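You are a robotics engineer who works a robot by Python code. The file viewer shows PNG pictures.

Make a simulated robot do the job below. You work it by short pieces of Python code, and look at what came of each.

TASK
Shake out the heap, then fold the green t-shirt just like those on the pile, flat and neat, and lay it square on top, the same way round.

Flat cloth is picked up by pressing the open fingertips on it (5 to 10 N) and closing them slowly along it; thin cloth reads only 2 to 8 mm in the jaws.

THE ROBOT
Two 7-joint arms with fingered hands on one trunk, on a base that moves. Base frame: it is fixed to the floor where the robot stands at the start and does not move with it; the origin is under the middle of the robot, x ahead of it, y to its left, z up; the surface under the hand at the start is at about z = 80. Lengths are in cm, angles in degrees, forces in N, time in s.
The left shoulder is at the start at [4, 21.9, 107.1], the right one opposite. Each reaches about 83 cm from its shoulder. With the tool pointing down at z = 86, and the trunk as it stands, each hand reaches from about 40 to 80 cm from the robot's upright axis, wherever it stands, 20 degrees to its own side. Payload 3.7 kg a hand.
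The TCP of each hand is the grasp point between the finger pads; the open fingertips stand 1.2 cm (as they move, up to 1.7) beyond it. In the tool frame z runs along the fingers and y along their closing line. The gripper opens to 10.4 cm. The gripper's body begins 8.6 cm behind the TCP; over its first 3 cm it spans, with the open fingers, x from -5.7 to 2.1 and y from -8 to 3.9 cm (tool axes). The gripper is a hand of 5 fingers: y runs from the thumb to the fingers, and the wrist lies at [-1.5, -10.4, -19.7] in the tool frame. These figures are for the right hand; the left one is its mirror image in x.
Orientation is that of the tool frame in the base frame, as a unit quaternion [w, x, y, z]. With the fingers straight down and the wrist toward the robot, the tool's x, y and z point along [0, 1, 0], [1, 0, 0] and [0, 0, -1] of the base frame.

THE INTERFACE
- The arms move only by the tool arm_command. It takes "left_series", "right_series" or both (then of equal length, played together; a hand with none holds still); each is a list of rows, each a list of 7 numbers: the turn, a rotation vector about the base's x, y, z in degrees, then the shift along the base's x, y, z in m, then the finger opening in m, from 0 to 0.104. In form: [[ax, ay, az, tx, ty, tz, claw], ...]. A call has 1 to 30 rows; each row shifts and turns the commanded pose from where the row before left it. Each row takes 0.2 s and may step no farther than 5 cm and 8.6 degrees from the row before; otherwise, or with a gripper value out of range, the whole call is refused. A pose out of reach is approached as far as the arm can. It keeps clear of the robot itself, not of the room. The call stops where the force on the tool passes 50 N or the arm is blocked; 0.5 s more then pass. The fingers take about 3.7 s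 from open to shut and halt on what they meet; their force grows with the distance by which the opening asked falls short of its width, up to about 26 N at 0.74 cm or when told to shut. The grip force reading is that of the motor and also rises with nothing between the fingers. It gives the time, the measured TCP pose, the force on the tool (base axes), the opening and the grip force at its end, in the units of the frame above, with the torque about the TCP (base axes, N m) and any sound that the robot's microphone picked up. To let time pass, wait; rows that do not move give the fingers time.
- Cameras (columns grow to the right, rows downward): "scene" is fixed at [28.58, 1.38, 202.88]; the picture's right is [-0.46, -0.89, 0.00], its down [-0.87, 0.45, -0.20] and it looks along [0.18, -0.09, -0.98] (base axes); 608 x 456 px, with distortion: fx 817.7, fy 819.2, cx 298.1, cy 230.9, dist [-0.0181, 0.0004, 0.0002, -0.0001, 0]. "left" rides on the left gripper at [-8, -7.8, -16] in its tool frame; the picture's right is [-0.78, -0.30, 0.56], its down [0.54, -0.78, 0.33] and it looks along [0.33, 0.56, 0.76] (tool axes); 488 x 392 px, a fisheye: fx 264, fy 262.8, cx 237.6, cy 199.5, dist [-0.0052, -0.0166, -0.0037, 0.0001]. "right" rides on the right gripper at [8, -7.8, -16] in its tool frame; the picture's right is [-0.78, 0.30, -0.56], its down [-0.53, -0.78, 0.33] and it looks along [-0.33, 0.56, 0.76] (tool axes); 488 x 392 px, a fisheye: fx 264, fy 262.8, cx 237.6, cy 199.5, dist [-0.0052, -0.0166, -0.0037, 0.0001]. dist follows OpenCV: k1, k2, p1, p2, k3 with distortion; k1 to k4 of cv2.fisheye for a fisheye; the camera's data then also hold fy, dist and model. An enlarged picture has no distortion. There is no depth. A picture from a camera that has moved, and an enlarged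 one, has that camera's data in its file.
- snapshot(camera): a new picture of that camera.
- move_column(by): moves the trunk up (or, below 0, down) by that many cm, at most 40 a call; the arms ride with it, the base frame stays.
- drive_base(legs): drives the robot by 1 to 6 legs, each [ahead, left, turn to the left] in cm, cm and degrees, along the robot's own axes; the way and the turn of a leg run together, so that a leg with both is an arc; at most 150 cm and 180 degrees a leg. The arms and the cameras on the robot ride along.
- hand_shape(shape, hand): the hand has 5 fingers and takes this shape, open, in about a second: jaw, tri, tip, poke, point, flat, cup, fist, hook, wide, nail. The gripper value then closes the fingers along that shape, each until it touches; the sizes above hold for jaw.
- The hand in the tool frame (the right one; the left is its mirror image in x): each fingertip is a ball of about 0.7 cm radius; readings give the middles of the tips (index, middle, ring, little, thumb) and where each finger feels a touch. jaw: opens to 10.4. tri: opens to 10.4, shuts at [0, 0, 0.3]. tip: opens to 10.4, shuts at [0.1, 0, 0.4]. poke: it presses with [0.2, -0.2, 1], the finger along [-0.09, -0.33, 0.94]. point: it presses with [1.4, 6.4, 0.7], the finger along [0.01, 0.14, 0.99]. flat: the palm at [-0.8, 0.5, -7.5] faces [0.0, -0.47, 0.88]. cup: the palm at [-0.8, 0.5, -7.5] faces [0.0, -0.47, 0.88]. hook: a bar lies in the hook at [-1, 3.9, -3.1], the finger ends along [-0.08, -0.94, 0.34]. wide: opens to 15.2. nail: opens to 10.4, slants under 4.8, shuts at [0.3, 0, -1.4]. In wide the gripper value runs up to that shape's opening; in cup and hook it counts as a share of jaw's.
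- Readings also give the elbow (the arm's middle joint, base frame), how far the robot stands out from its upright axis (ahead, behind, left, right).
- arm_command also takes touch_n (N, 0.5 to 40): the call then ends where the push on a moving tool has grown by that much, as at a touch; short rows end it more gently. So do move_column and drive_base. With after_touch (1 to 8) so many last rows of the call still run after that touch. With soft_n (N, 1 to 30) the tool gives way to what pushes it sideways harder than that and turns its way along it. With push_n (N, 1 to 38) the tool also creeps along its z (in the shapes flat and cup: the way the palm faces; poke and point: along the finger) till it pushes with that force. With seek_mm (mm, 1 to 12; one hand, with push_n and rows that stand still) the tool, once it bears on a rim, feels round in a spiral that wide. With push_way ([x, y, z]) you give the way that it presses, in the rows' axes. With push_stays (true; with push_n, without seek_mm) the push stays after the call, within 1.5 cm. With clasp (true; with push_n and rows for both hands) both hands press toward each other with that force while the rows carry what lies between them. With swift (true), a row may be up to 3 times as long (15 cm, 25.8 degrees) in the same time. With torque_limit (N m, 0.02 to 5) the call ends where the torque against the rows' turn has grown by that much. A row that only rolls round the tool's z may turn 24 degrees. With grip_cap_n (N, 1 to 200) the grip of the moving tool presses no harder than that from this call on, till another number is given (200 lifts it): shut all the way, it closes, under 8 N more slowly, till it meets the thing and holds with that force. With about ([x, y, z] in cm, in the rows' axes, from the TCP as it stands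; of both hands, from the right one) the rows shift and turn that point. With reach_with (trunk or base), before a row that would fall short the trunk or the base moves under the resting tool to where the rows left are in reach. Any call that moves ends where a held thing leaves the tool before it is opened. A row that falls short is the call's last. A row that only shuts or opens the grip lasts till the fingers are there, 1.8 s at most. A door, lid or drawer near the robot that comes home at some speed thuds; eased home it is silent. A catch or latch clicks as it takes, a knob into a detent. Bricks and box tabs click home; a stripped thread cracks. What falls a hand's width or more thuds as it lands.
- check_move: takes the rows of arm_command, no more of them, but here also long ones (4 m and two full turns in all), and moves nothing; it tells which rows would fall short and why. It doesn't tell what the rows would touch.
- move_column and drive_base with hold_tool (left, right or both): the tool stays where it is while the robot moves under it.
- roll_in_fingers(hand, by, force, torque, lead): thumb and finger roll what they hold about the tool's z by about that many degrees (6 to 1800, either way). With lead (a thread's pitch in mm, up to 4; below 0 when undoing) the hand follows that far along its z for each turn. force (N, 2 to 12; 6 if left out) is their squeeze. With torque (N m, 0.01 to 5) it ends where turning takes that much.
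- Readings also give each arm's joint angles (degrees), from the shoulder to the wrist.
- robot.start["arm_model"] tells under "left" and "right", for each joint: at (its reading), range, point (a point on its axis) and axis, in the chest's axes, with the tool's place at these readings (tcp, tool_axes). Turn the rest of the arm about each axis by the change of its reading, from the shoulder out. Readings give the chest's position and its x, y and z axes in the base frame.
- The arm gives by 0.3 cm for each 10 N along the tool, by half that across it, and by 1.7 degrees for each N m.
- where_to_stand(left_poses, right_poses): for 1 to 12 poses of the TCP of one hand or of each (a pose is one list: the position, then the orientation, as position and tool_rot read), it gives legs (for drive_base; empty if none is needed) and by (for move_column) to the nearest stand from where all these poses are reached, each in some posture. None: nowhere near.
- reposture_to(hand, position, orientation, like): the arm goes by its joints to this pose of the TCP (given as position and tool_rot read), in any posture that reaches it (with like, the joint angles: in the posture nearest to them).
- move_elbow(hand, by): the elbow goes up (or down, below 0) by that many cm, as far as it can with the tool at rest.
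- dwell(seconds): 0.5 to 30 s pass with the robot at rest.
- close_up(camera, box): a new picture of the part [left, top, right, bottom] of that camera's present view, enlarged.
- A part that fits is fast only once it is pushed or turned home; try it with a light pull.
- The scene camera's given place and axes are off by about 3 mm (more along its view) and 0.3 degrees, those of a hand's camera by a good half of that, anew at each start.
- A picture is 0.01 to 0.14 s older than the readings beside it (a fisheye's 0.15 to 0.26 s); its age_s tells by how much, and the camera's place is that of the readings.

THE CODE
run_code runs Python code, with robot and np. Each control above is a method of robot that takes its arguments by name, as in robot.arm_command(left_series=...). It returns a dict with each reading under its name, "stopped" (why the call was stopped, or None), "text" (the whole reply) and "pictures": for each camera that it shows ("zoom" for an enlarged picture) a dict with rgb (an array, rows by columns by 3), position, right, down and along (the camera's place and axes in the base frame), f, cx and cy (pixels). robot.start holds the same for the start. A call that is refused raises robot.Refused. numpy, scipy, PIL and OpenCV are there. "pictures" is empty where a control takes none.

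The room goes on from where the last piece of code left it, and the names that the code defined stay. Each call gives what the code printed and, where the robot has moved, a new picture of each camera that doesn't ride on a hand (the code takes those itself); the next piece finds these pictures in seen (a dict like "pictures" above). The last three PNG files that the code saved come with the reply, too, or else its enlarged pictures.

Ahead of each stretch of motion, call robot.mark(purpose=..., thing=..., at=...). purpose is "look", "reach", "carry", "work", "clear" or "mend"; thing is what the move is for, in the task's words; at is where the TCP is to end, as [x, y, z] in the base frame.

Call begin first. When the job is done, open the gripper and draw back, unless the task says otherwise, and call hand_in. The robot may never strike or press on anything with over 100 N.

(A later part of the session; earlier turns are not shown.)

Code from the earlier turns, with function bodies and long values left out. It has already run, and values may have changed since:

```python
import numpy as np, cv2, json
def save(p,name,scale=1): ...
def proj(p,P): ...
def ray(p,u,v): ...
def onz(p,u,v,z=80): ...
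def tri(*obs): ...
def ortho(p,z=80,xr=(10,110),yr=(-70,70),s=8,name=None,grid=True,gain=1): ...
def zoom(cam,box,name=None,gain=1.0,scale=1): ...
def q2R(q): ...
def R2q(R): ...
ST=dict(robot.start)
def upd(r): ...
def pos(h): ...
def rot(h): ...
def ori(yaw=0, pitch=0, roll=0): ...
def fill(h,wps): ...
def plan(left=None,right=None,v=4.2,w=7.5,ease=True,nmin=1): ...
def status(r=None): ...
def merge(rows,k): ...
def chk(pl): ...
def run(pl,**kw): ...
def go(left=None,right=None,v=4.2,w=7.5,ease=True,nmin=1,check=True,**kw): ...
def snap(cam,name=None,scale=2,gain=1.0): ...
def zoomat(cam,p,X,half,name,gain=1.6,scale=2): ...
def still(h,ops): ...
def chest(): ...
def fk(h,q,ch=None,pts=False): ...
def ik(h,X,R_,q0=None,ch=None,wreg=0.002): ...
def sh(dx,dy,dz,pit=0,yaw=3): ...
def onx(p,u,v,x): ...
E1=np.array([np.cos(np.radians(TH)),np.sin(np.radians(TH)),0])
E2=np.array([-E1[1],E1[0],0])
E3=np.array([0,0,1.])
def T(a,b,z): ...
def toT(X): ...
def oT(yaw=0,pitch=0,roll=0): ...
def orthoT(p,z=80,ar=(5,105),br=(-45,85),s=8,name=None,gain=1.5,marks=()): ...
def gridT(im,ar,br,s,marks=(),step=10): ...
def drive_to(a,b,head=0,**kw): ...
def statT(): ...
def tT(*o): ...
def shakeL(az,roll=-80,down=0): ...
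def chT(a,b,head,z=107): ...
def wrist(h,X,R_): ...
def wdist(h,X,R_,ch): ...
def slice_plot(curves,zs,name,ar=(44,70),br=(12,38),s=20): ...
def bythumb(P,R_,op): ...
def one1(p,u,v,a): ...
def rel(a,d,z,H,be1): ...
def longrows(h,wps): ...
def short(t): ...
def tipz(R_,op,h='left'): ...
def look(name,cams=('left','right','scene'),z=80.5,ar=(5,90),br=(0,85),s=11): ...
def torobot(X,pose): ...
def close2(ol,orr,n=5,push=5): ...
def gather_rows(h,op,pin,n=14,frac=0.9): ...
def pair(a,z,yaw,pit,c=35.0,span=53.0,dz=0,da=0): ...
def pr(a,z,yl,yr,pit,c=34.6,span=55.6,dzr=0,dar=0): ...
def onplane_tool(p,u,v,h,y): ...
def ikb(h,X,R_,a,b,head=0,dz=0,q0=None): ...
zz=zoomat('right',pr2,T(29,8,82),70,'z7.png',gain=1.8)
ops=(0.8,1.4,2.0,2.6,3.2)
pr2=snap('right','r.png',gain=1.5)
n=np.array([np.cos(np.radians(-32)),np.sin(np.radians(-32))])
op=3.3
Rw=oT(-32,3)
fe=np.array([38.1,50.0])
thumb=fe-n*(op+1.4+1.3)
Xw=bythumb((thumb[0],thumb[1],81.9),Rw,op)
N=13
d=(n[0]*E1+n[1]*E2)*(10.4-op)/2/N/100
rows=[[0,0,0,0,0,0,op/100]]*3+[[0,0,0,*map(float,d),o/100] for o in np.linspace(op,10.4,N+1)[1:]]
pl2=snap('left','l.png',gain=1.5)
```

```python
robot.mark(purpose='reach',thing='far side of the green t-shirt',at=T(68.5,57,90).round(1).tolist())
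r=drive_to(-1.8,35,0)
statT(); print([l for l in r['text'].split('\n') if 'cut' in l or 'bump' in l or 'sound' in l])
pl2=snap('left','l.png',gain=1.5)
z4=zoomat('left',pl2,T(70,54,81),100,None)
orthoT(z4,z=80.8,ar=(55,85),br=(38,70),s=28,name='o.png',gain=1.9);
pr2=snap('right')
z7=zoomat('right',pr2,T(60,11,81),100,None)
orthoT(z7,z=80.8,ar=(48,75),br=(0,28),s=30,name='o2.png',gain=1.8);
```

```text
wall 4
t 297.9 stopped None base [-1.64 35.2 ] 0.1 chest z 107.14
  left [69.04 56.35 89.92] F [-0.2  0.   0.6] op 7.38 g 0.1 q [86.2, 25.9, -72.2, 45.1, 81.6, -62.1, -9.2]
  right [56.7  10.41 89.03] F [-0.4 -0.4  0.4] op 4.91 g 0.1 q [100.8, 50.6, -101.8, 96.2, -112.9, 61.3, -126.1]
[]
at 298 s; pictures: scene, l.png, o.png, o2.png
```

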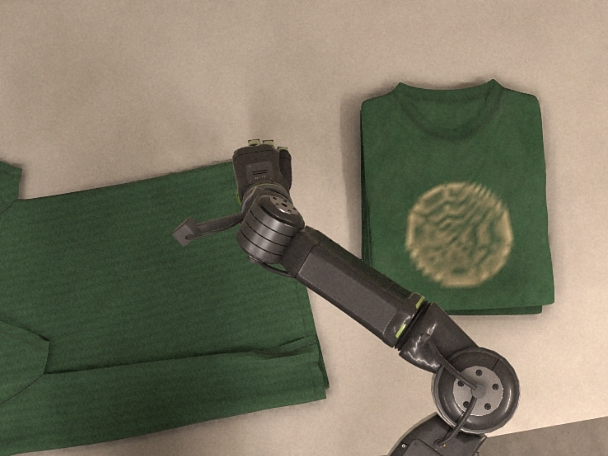

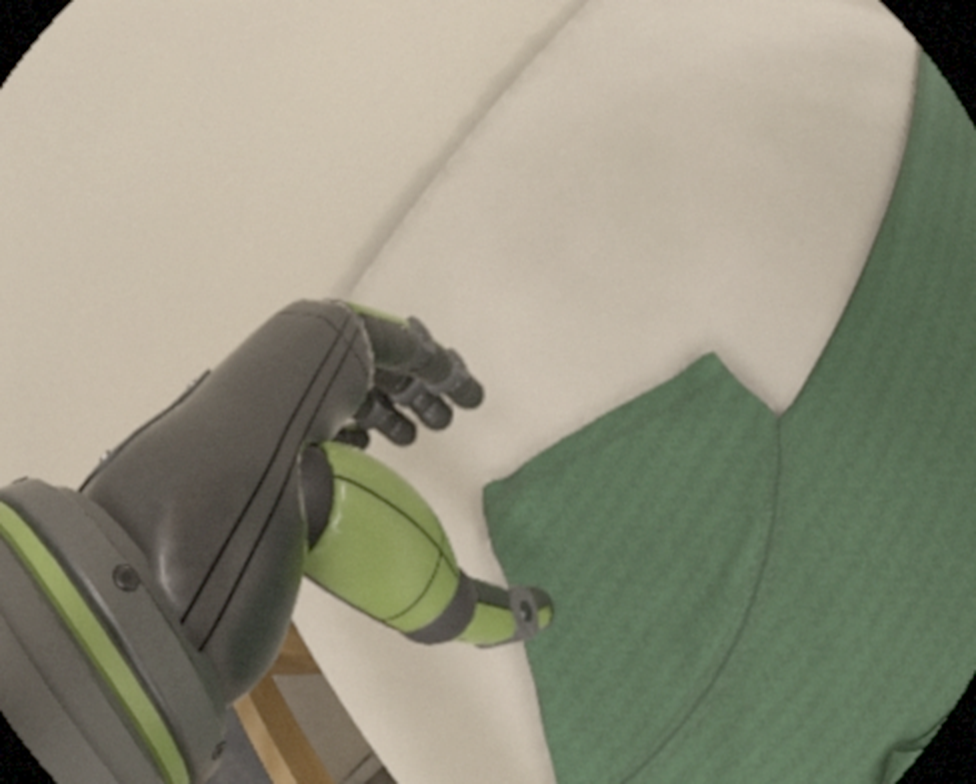

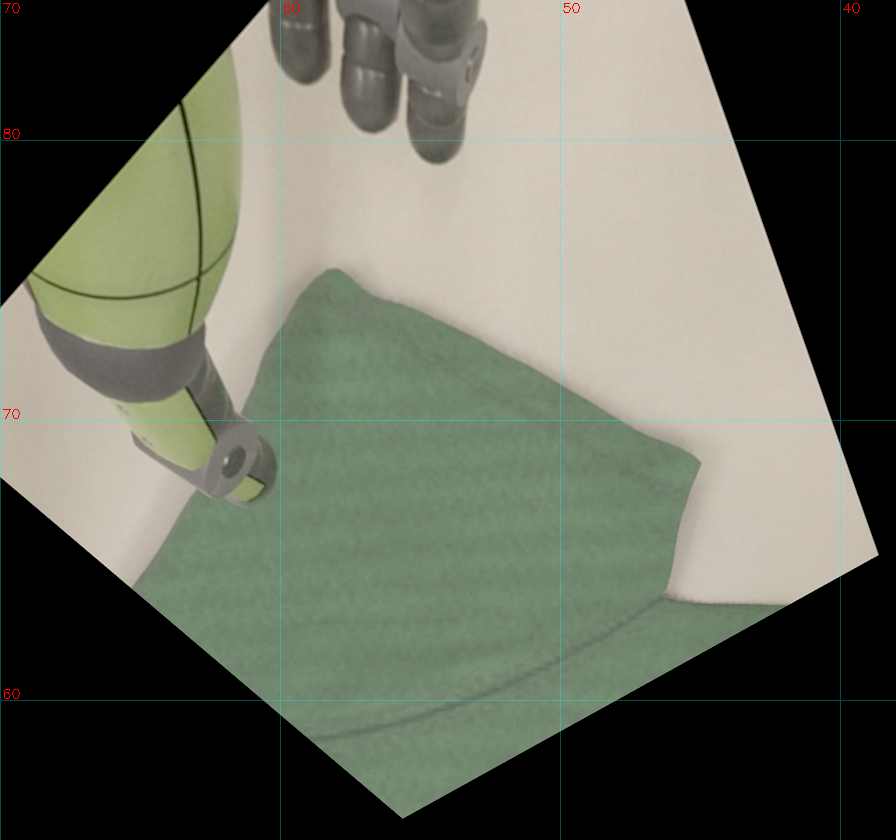

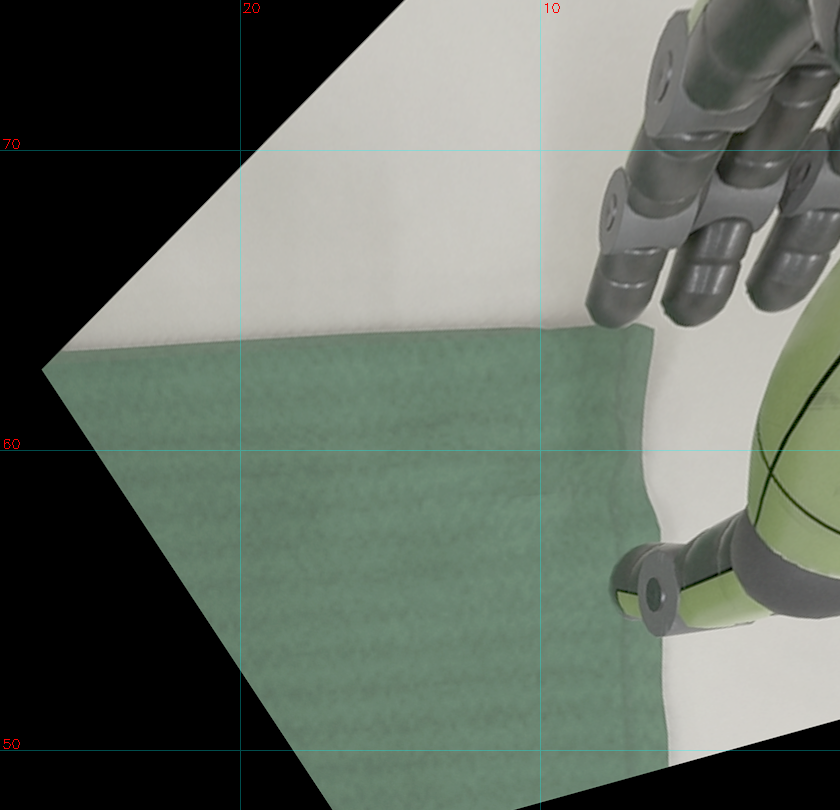

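```python
op=5.6
RL=oT(-27,0); RR=oT(0,-1)
nL=np.array([np.cos(np.radians(-27)),np.sin(np.radians(-27))]); tl=np.array([73.9,55.3])-nL*(op+1.4-1.25)
XL=bythumb((tl[0],tl[1],82.0),RL,op); XR=bythumb((63.9-(op+1.4-1.25),9.2,81.9),RR,op); print(toT(XL),toT(XR))
robot.mark(purpose='reach',thing='far sleeve and hem of the green t-shirt',at=XL.round(1).tolist())
up=np.array([0,0,3.])
r=go(left=[(XL+up-0.5*E1,RL,op),(XL,RL,op)],right=[(XR+up-0.5*E1,RR,op),(XR,RR,op)],v=2.0,w=7)
statT()
pl2=snap('left'); z5=zoomat('left',pl2,pos('left')-np.array([0,0,1.2]),75,'z5.png',gain=1.8)
pr2=snap('right'); z7=zoomat('right',pr2,pos('right')-np.array([0,0,1.2]),75,'z7.png',gain=1.8)
for h in('left','right'): print([toT(pos(h)+rot(h).apply(t)).round(1).tolist() for t in ST[h+'_fingertips']])
```

```text
[71.9  56.32 82.3 ] [61.65  9.2  82.14]
rows=7 wall=12.7
t 299.9 stopped None base [-1.64 35.2 ] 0.1 chest z 107.19
  left [72.02 56.25 82.26] F [-0.2  0.   0.4] op 5.51 g 0.1 q [84.0, 7.7, -64.8, 6.1, 86.1, -54.9, -36.2]
  right [61.66  9.17 82.13] F [-0.1 -0.   0.4] op 5.47 g 0.1 q [92.0, 43.9, -102.6, 80.0, -112.9, 51.5, -132.9]
[[74.8, 54.1, 81.8], [75.6, 55.7, 81.9], [76.4, 57.1, 82.3], [77.3, 58.4, 83.5], [68.8, 57.9, 82.0]]
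[[65.1, 9.8, 81.7], [65.2, 8.0, 81.7], [65.2, 6.4, 82.1], [65.5, 4.9, 83.2], [58.0, 9.1, 81.9]]
at 300 s; pictures: scene, z5.png, z7.png
```

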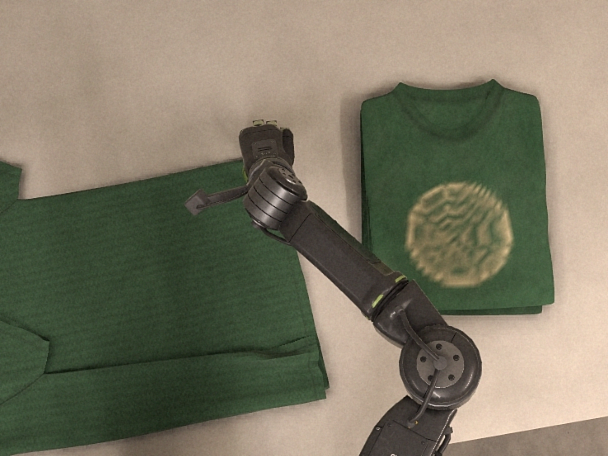

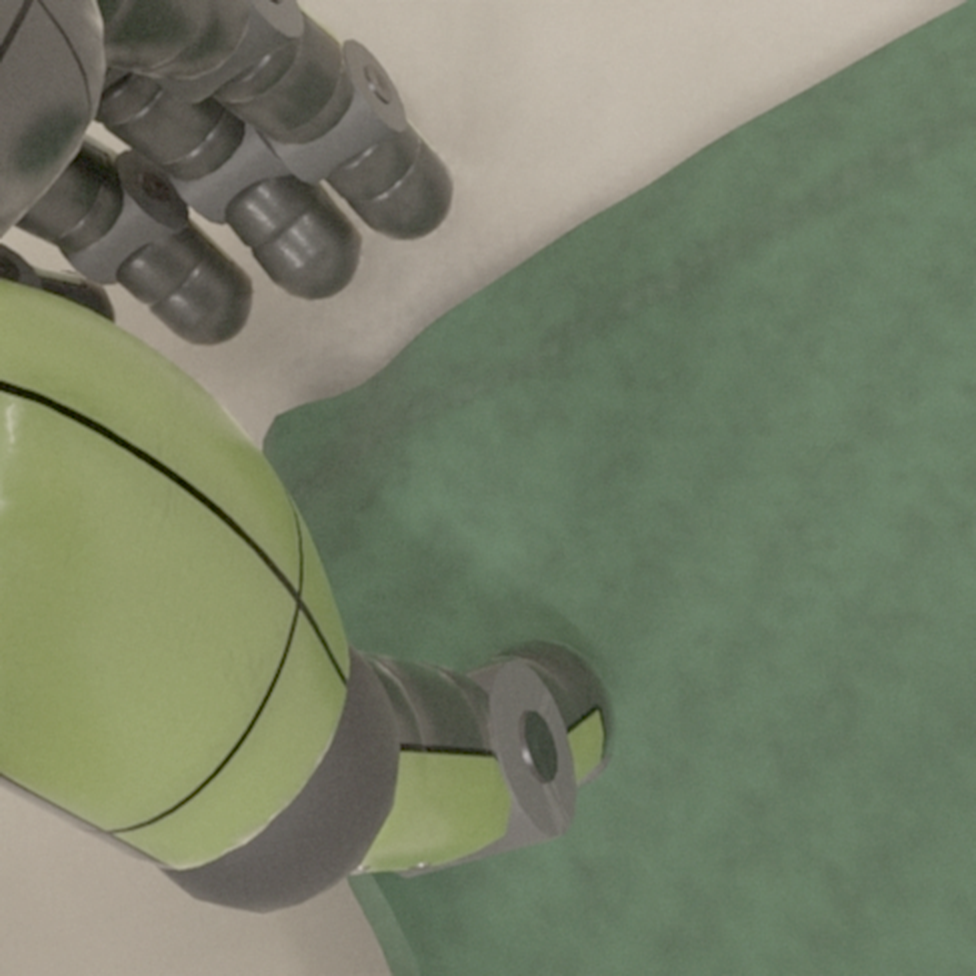

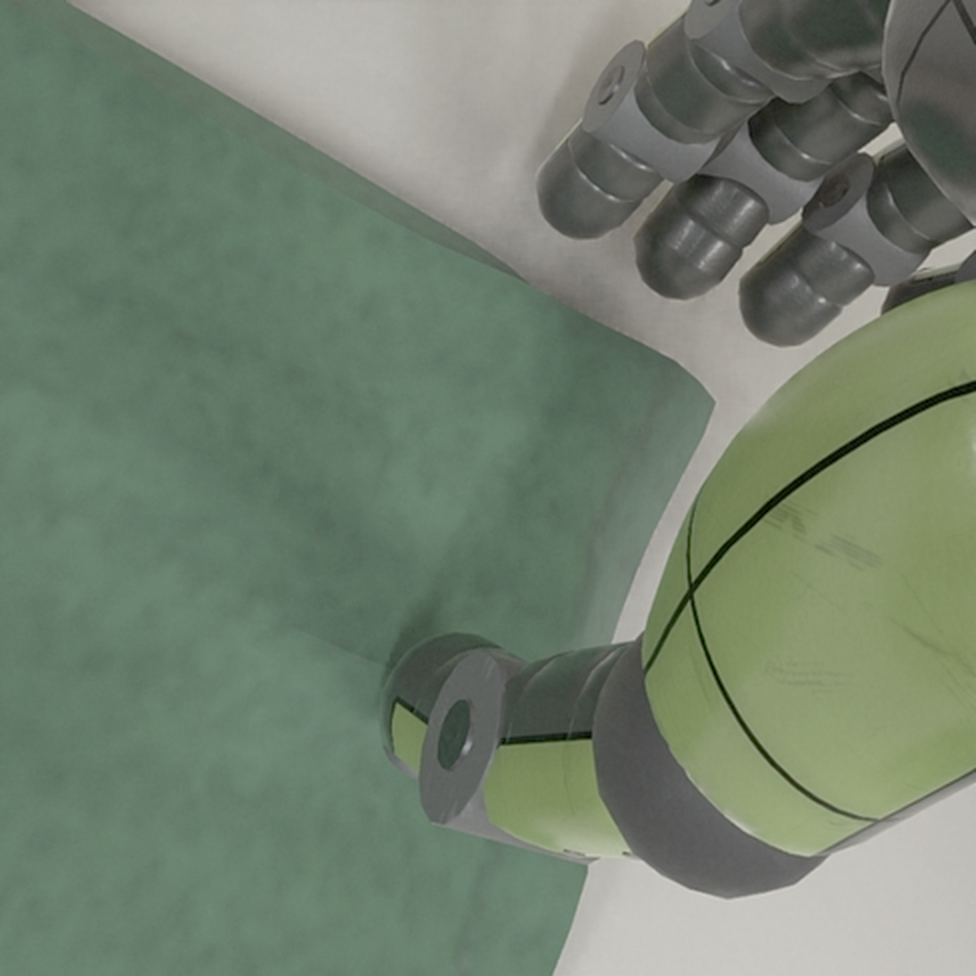

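```python
robot.mark(purpose='reach',thing='far sleeve and hem of the green t-shirt',at=T(69.6,57.4,81.3).round(1).tolist())
d=-E1*0.001
pl={h:[[0,0,0,float(d[0]),float(d[1]),-0.003,op/100],[0,0,0,float(d[0]),float(d[1]),-0.002,op/100]]+[[0,0,0,0,0,0,op/100]]*3+gather_rows(h,op,'thumb',n=13) for h in('left','right')}
r=run(pl,push_n=1.5); statT(); print(ST['left_fingertips'],ST['right_fingertips'])
pl2=snap('left'); z5=zoomat('left',pl2,pos('left'),60,'z5.png',gain=1.8)
pr2=snap('right'); z7=zoomat('right',pr2,pos('right'),60,'z7.png',gain=1.8)
```

```text
rows=20 wall=34.2
t 301.6 stopped None base [-1.64 35.2 ] 0.1 chest z 107.18
  left [71.84 56.35 81.48] F [-0.2 -0.2  0.3] op 5.04 g 0.1 q [84.4, 5.3, -63.6, 0.4, 87.1, -54.1, -40.3]
  right [61.27  9.19 81.34] F [-0.3 -0.1  0.1] op 5.04 g 0.0 q [91.3, 44.3, -102.9, 80.9, -114.0, 50.9, -131.8]
[[-0.67, 3.22, 0.4], [1.05, 3.31, 0.36], [2.81, 3.19, -0.08], [4.36, 3.41, -1.21], [0.0, -3.19, 0.26]] [[0.65, 3.19, 0.45], [-1.06, 3.37, 0.41], [-2.84, 3.26, 0.01], [-4.23, 3.51, -1.19], [-0.02, -3.25, 0.28]]
at 302 s; pictures: scene, z5.png, z7.png
```

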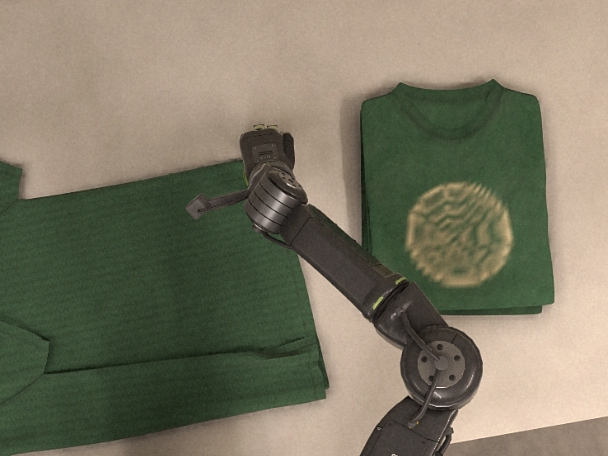

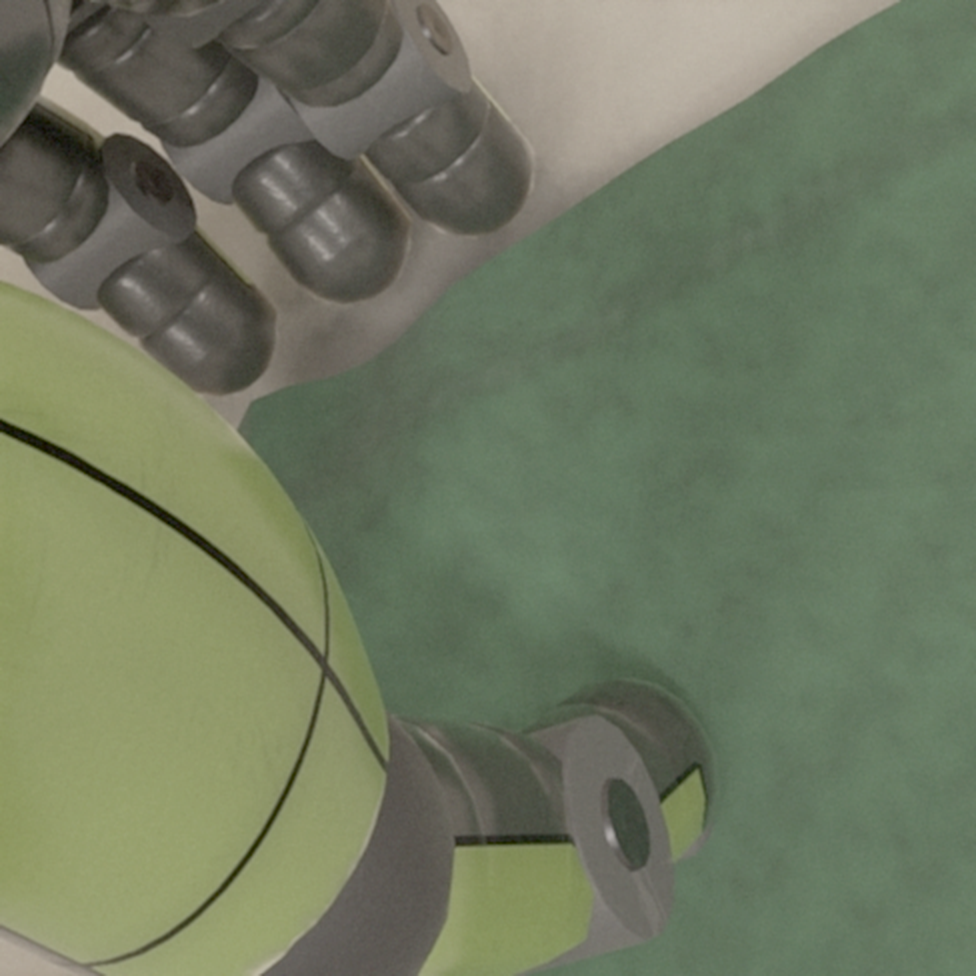

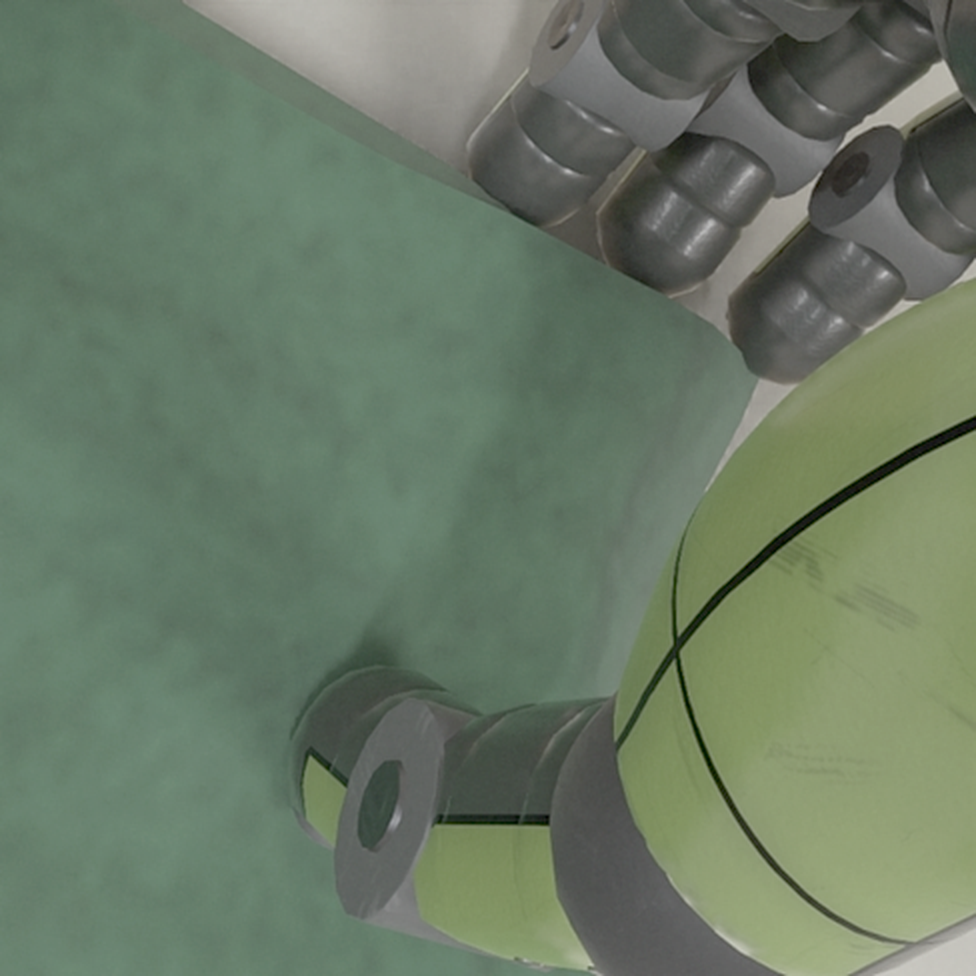

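```python
print([l for l in r['text'].split('\n') if not l.startswith(('left_','right_','chest','t:'))])
pl={}
for h,dz in(('left',0.1),('right',0.2)):
    rows=gather_rows(h,5.05,'thumb',n=12)
    rows[0][5]-=dz/200; rows[1][5]-=dz/200
    pl[h]=rows
print(short(chk(pl)) if 0 else chk(pl).split('\n')[0])
r=run(pl); statT(); print(ST['left_fingertips'],ST['right_fingertips'])
pl2=snap('left'); z5=zoomat('left',pl2,pos('left'),60,'z5.png',gain=1.8)
pr2=snap('right'); z7=zoomat('right',pr2,pos('right'),60,'z7.png',gain=1.8)
```

```text
['left hand out of reach, approached as far as the arm can: row 6 (row 6: joint 4 at its end (1 is at the shoulder); short by 0.0 cm and 0.0 degrees)', "left joints allow a turn about the tool's z of: [0.0, 0.0]", "right joints allow a turn about the tool's z of: [100.0, -20.0]", 'trunk travel left (down, up): [-30.9, 16.2]', 'robot x, y, heading: [9.02, 34.06, -17.4]', 'stands out: [80.0, 39.0, 33.0, 50.0]']
every row is in reach
rows=14 wall=80.9
t 305.0 stopped None base [-1.64 35.2 ] 0.1 chest z 107.18
  left [69.49 57.35 81.37] F [-0.1 -0.2  1.1] op 0.74 g 26.5 q [77.5, 24.1, -69.2, 39.4, 80.8, -54.8, -16.8]
  right [58.97  9.28 81.19] F [-0.3  0.   1.5] op 0.44 g 25.9 q [91.5, 47.6, -103.3, 87.6, -117.0, 52.1, -127.8]
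[[-0.81, 1.21, 0.36], [1.09, 0.99, 0.11], [2.7, 0.72, -0.01], [4.32, 0.82, -1.16], [-0.05, -0.08, -0.09]] [[0.39, 1.18, 0.42], [-1.2, 0.9, 0.28], [-2.82, 0.42, -0.04], [-4.29, 0.68, -1.18], [0.01, 0.02, -0.13]]
at 305 s; pictures: scene, z5.png, z7.png
```

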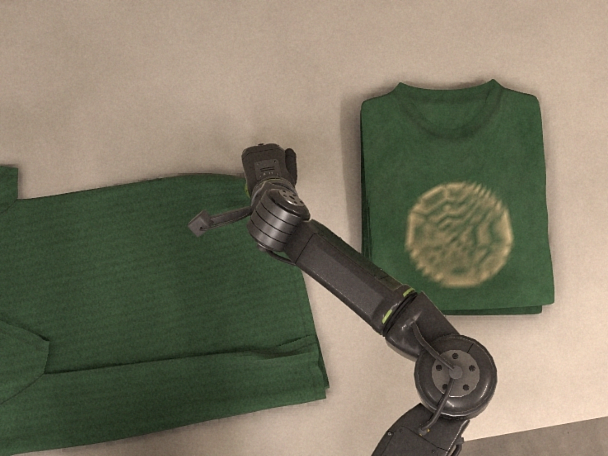

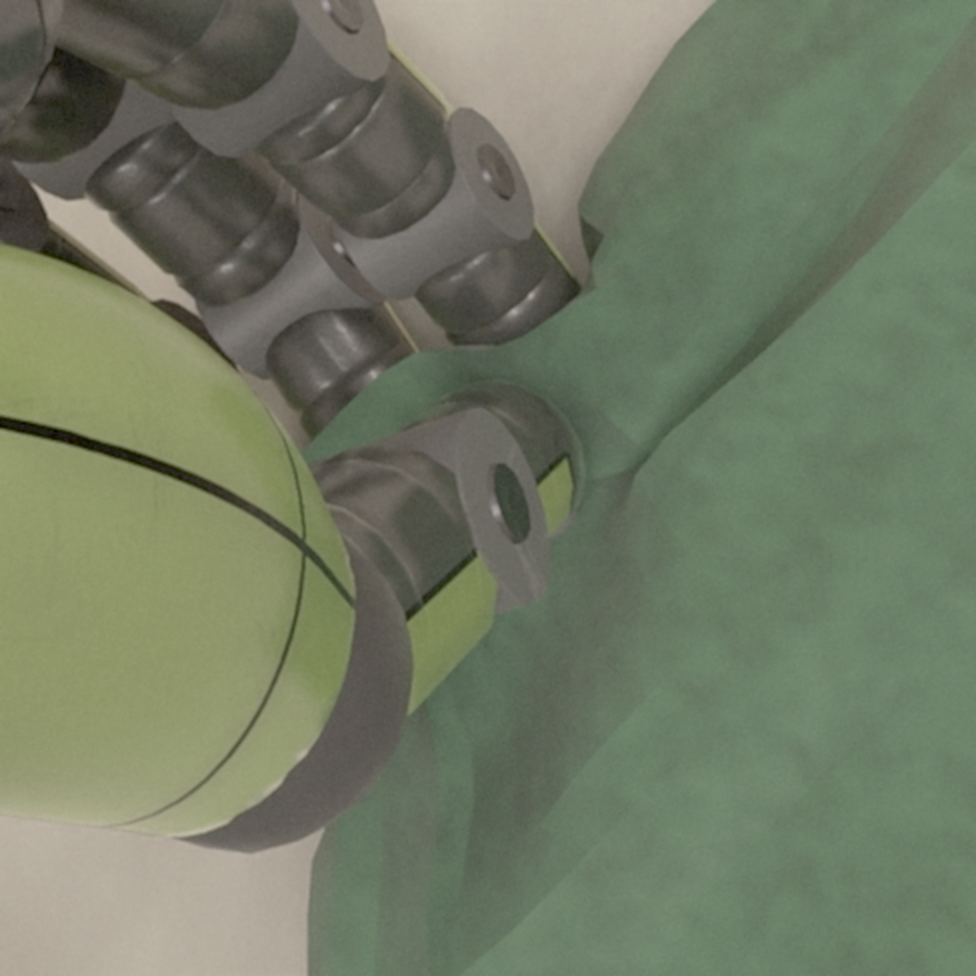

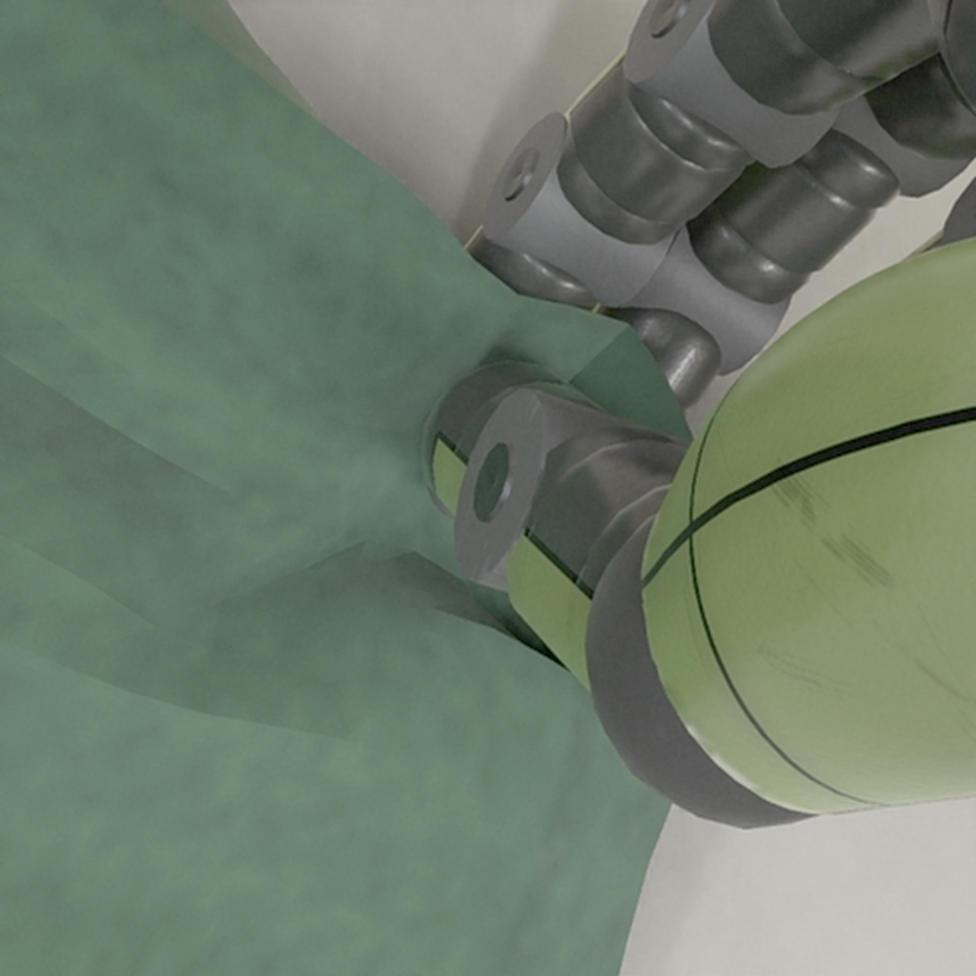

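```python
robot.mark(purpose='work',thing='far side of the green t-shirt',at=T(35,56.3,83.5).round(1).tolist())
wl=[];wr=[]
for th,yl,pl_p,pr_p in [(12,-26,3,1),(35,-20,8,3),(62,-11,8,4),(90,0,5,4),(120,9,3,4),(145,15,3,5),(165,19,3,6)]:
    c,s=np.cos(np.radians(th)),np.sin(np.radians(th))
    wl.append((T(52.6+(17.4 if th<90 else 16.9)*c,57.0-0.7*min(1,th/60),81.3+17*s),oT(yl,pl_p),0))
    wr.append((T(52.8+(6.5 if th<90 else 6.0)*c,9.2,81.6+6.9*s+(0.7 if th>130 else 0)),oT(0,pr_p),0))
print([toT(w[0]).round(1).tolist() for w in wl],[toT(w[0]).round(1).tolist() for w in wr])
r=go(left=wl,right=wr,v=2.8,w=5)
statT()
pl2=snap('left','l.png',gain=1.5)
ps=snap('scene'); orthoT(ps,z=81.2,ar=(10,90),br=(-10,60),s=12,name='o.png',gain=1.8);
orthoT(pl2,z=81.3,ar=(20,65),br=(25,82),s=16,name='o2.png',gain=1.8);
pr2=snap('right')
```

```text
[[69.6, 56.9, 84.8], [66.8, 56.6, 91.0], [60.8, 56.3, 96.3], [52.6, 56.3, 98.3], [44.2, 56.3, 96.0], [38.8, 56.3, 91.0], [36.3, 56.3, 85.7]] [[59.2, 9.2, 83.0], [58.1, 9.2, 85.6], [55.8, 9.2, 87.7], [52.8, 9.2, 88.5], [49.8, 9.2, 87.6], [47.9, 9.2, 86.3], [47.0, 9.2, 84.1]]
rows=20 wall=188.3
t 309.6 stopped None base [-1.64 35.2 ] 0.1 chest z 107.15
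  left [36.32 56.33 85.72] F [-0.  -0.2  0.4] op 0.49 g 25.9 q [74.9, 58.3, -79.6, 143.7, 43.9, -102.1, 96.8]
  right [46.98  9.18 84.05] F [-0.2 -0.3 -0.1] op 0.39 g 26.1 q [94.3, 66.6, -104.3, 122.6, -134.8, 60.3, -109.4]
at 310 s; pictures: scene, l.png, o.png, o2.png
```

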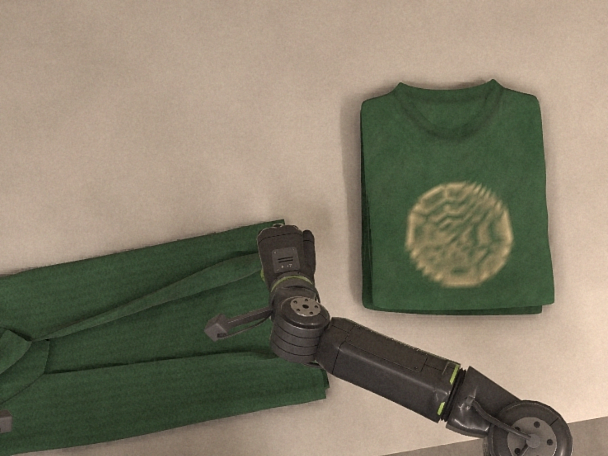

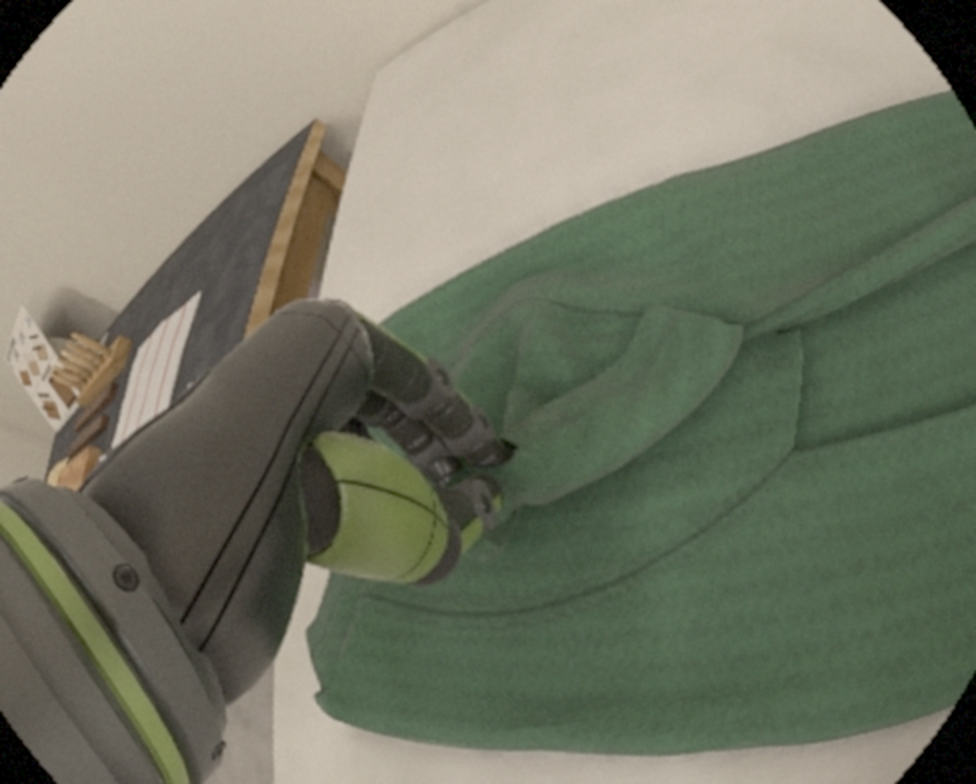

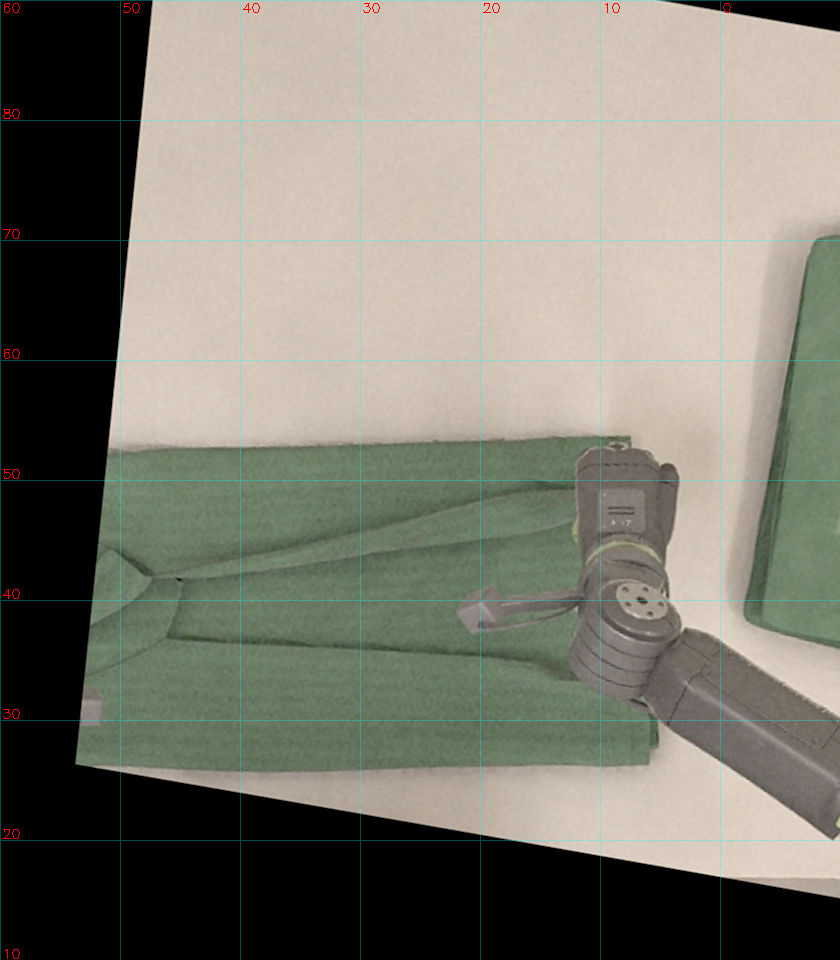

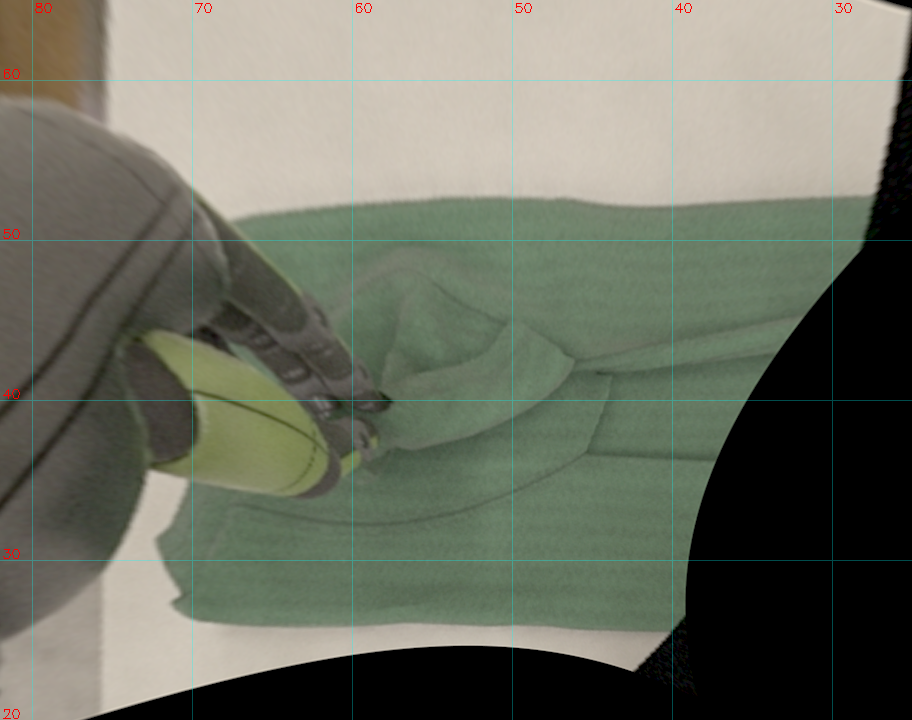

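```python
robot.mark(purpose='work',thing='far side of the green t-shirt',at=T(36.3,56.3,83.4).round(1).tolist())
r=go(left=[(T(36.3,56.3,83.4),oT(20,3),0)],right=[(T(45.2,9.2,82.7),oT(0,8),0)],v=1.2,w=4)
robot.mark(purpose='clear',thing='far side of the green t-shirt',at=T(40,56,88).round(1).tolist())
ops=(1.0,1.6,2.2,2.8,3.3)
r=run({h:[[0,0,0,*map(float,E3*0.0015),o/100] for o in ops] for h in('left','right')})
r=go(left=[(T(37,56.3,86.5),oT(19,1),3.5),(T(41,55,89),oT(18,-3),3.5)],right=[(T(45.2,9.2,85.8),oT(0,4),3.5),(T(47,11,88),oT(0,-3),3.5)],v=2.2,w=5)
statT()
pl2=snap('left','l.png',gain=1.5)
ps=snap('scene'); orthoT(ps,z=81.2,ar=(10,90),br=(-10,60),s=12,name='o.png',gain=1.8);
orthoT(pl2,z=81.5,ar=(20,65),br=(25,82),s=16,name='o2.png',gain=1.8);
pr2=snap('right')
```

```text
rows=4 wall=42.5
rows=5 wall=46.7
rows=6 wall=41.3
t 314.0 stopped None base [-1.64 35.2 ] 0.1 chest z 107.09
  left [40.99 54.97 89.02] F [-0.1 -0.2 -0.1] op 3.43 g 0.0 q [81.2, 52.7, -74.9, 130.2, 56.6, -101.1, 88.9]
  right [47.06 11.06 88.04] F [-0.1 -0.4  0.2] op 3.33 g 0.2 q [100.0, 60.8, -99.7, 117.2, -115.8, 68.9, -117.6]
at 314 s; pictures: scene, l.png, o.png, o2.png
```

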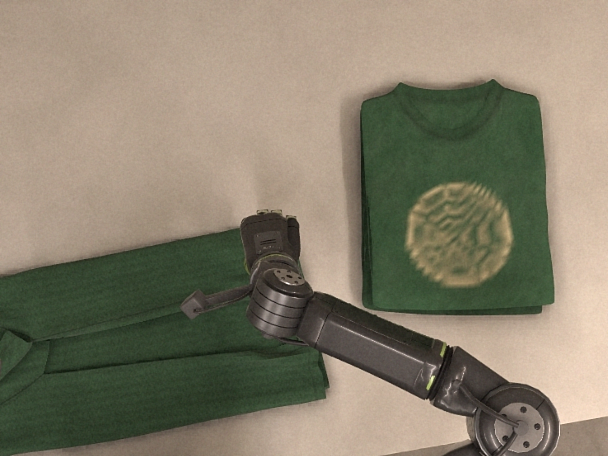

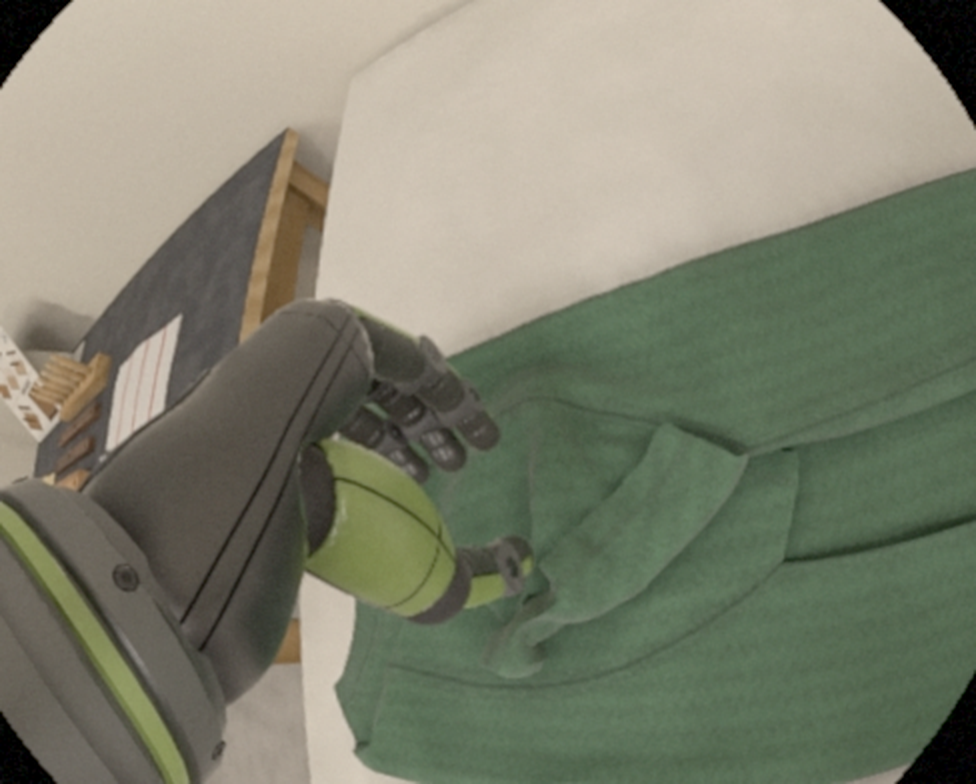

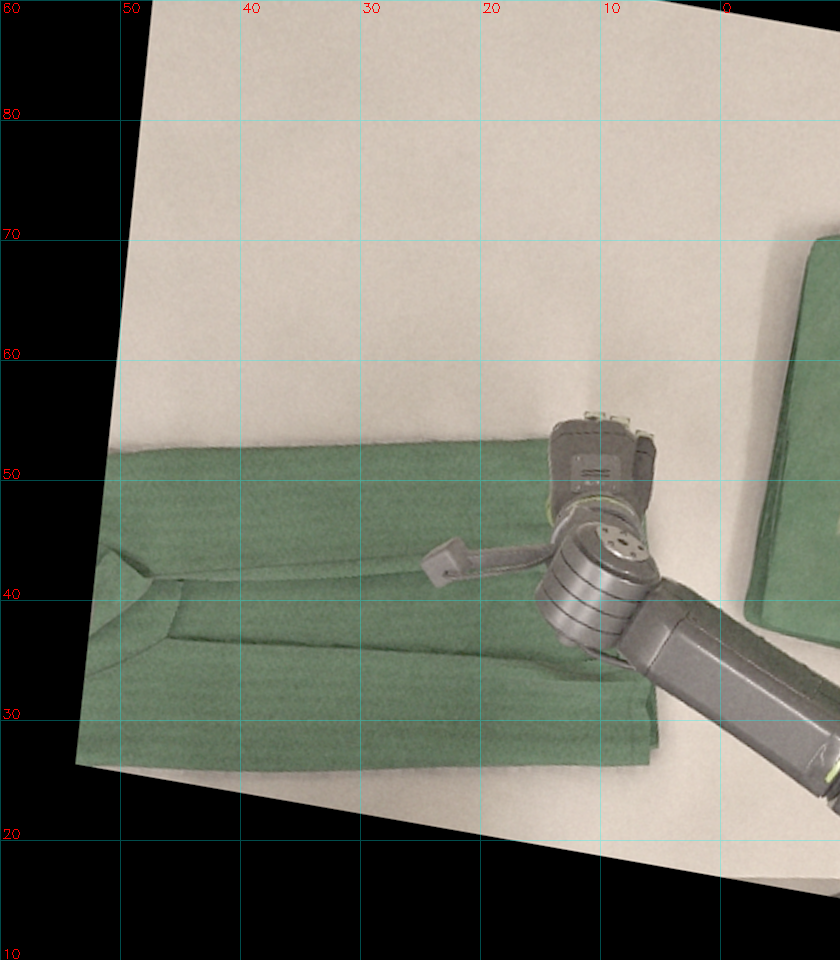

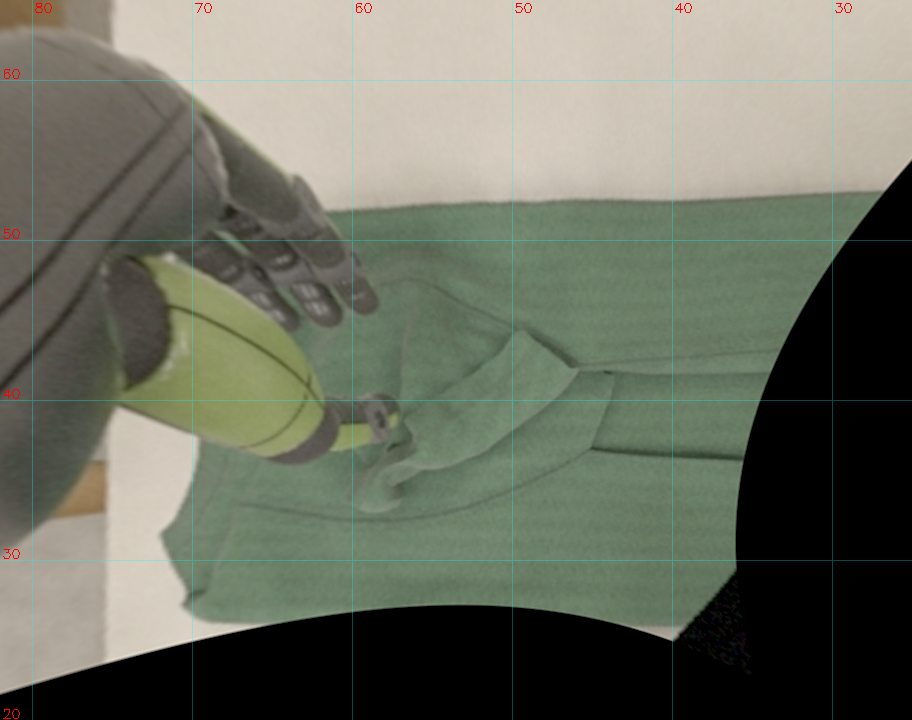

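```python
z5=zoomat('left',pl2,T(41,54,82),85,'z5.png',gain=1.8)
z7=zoomat('right',pr2,T(44,13,81.5),110,'z7.png',gain=1.8)
orthoT(z7,z=81.3,ar=(24,58),br=(0,32),s=28,name='o2.png',gain=1.8);
```

```text
at 314 s; pictures: z5.png, z7.png, o2.png
```

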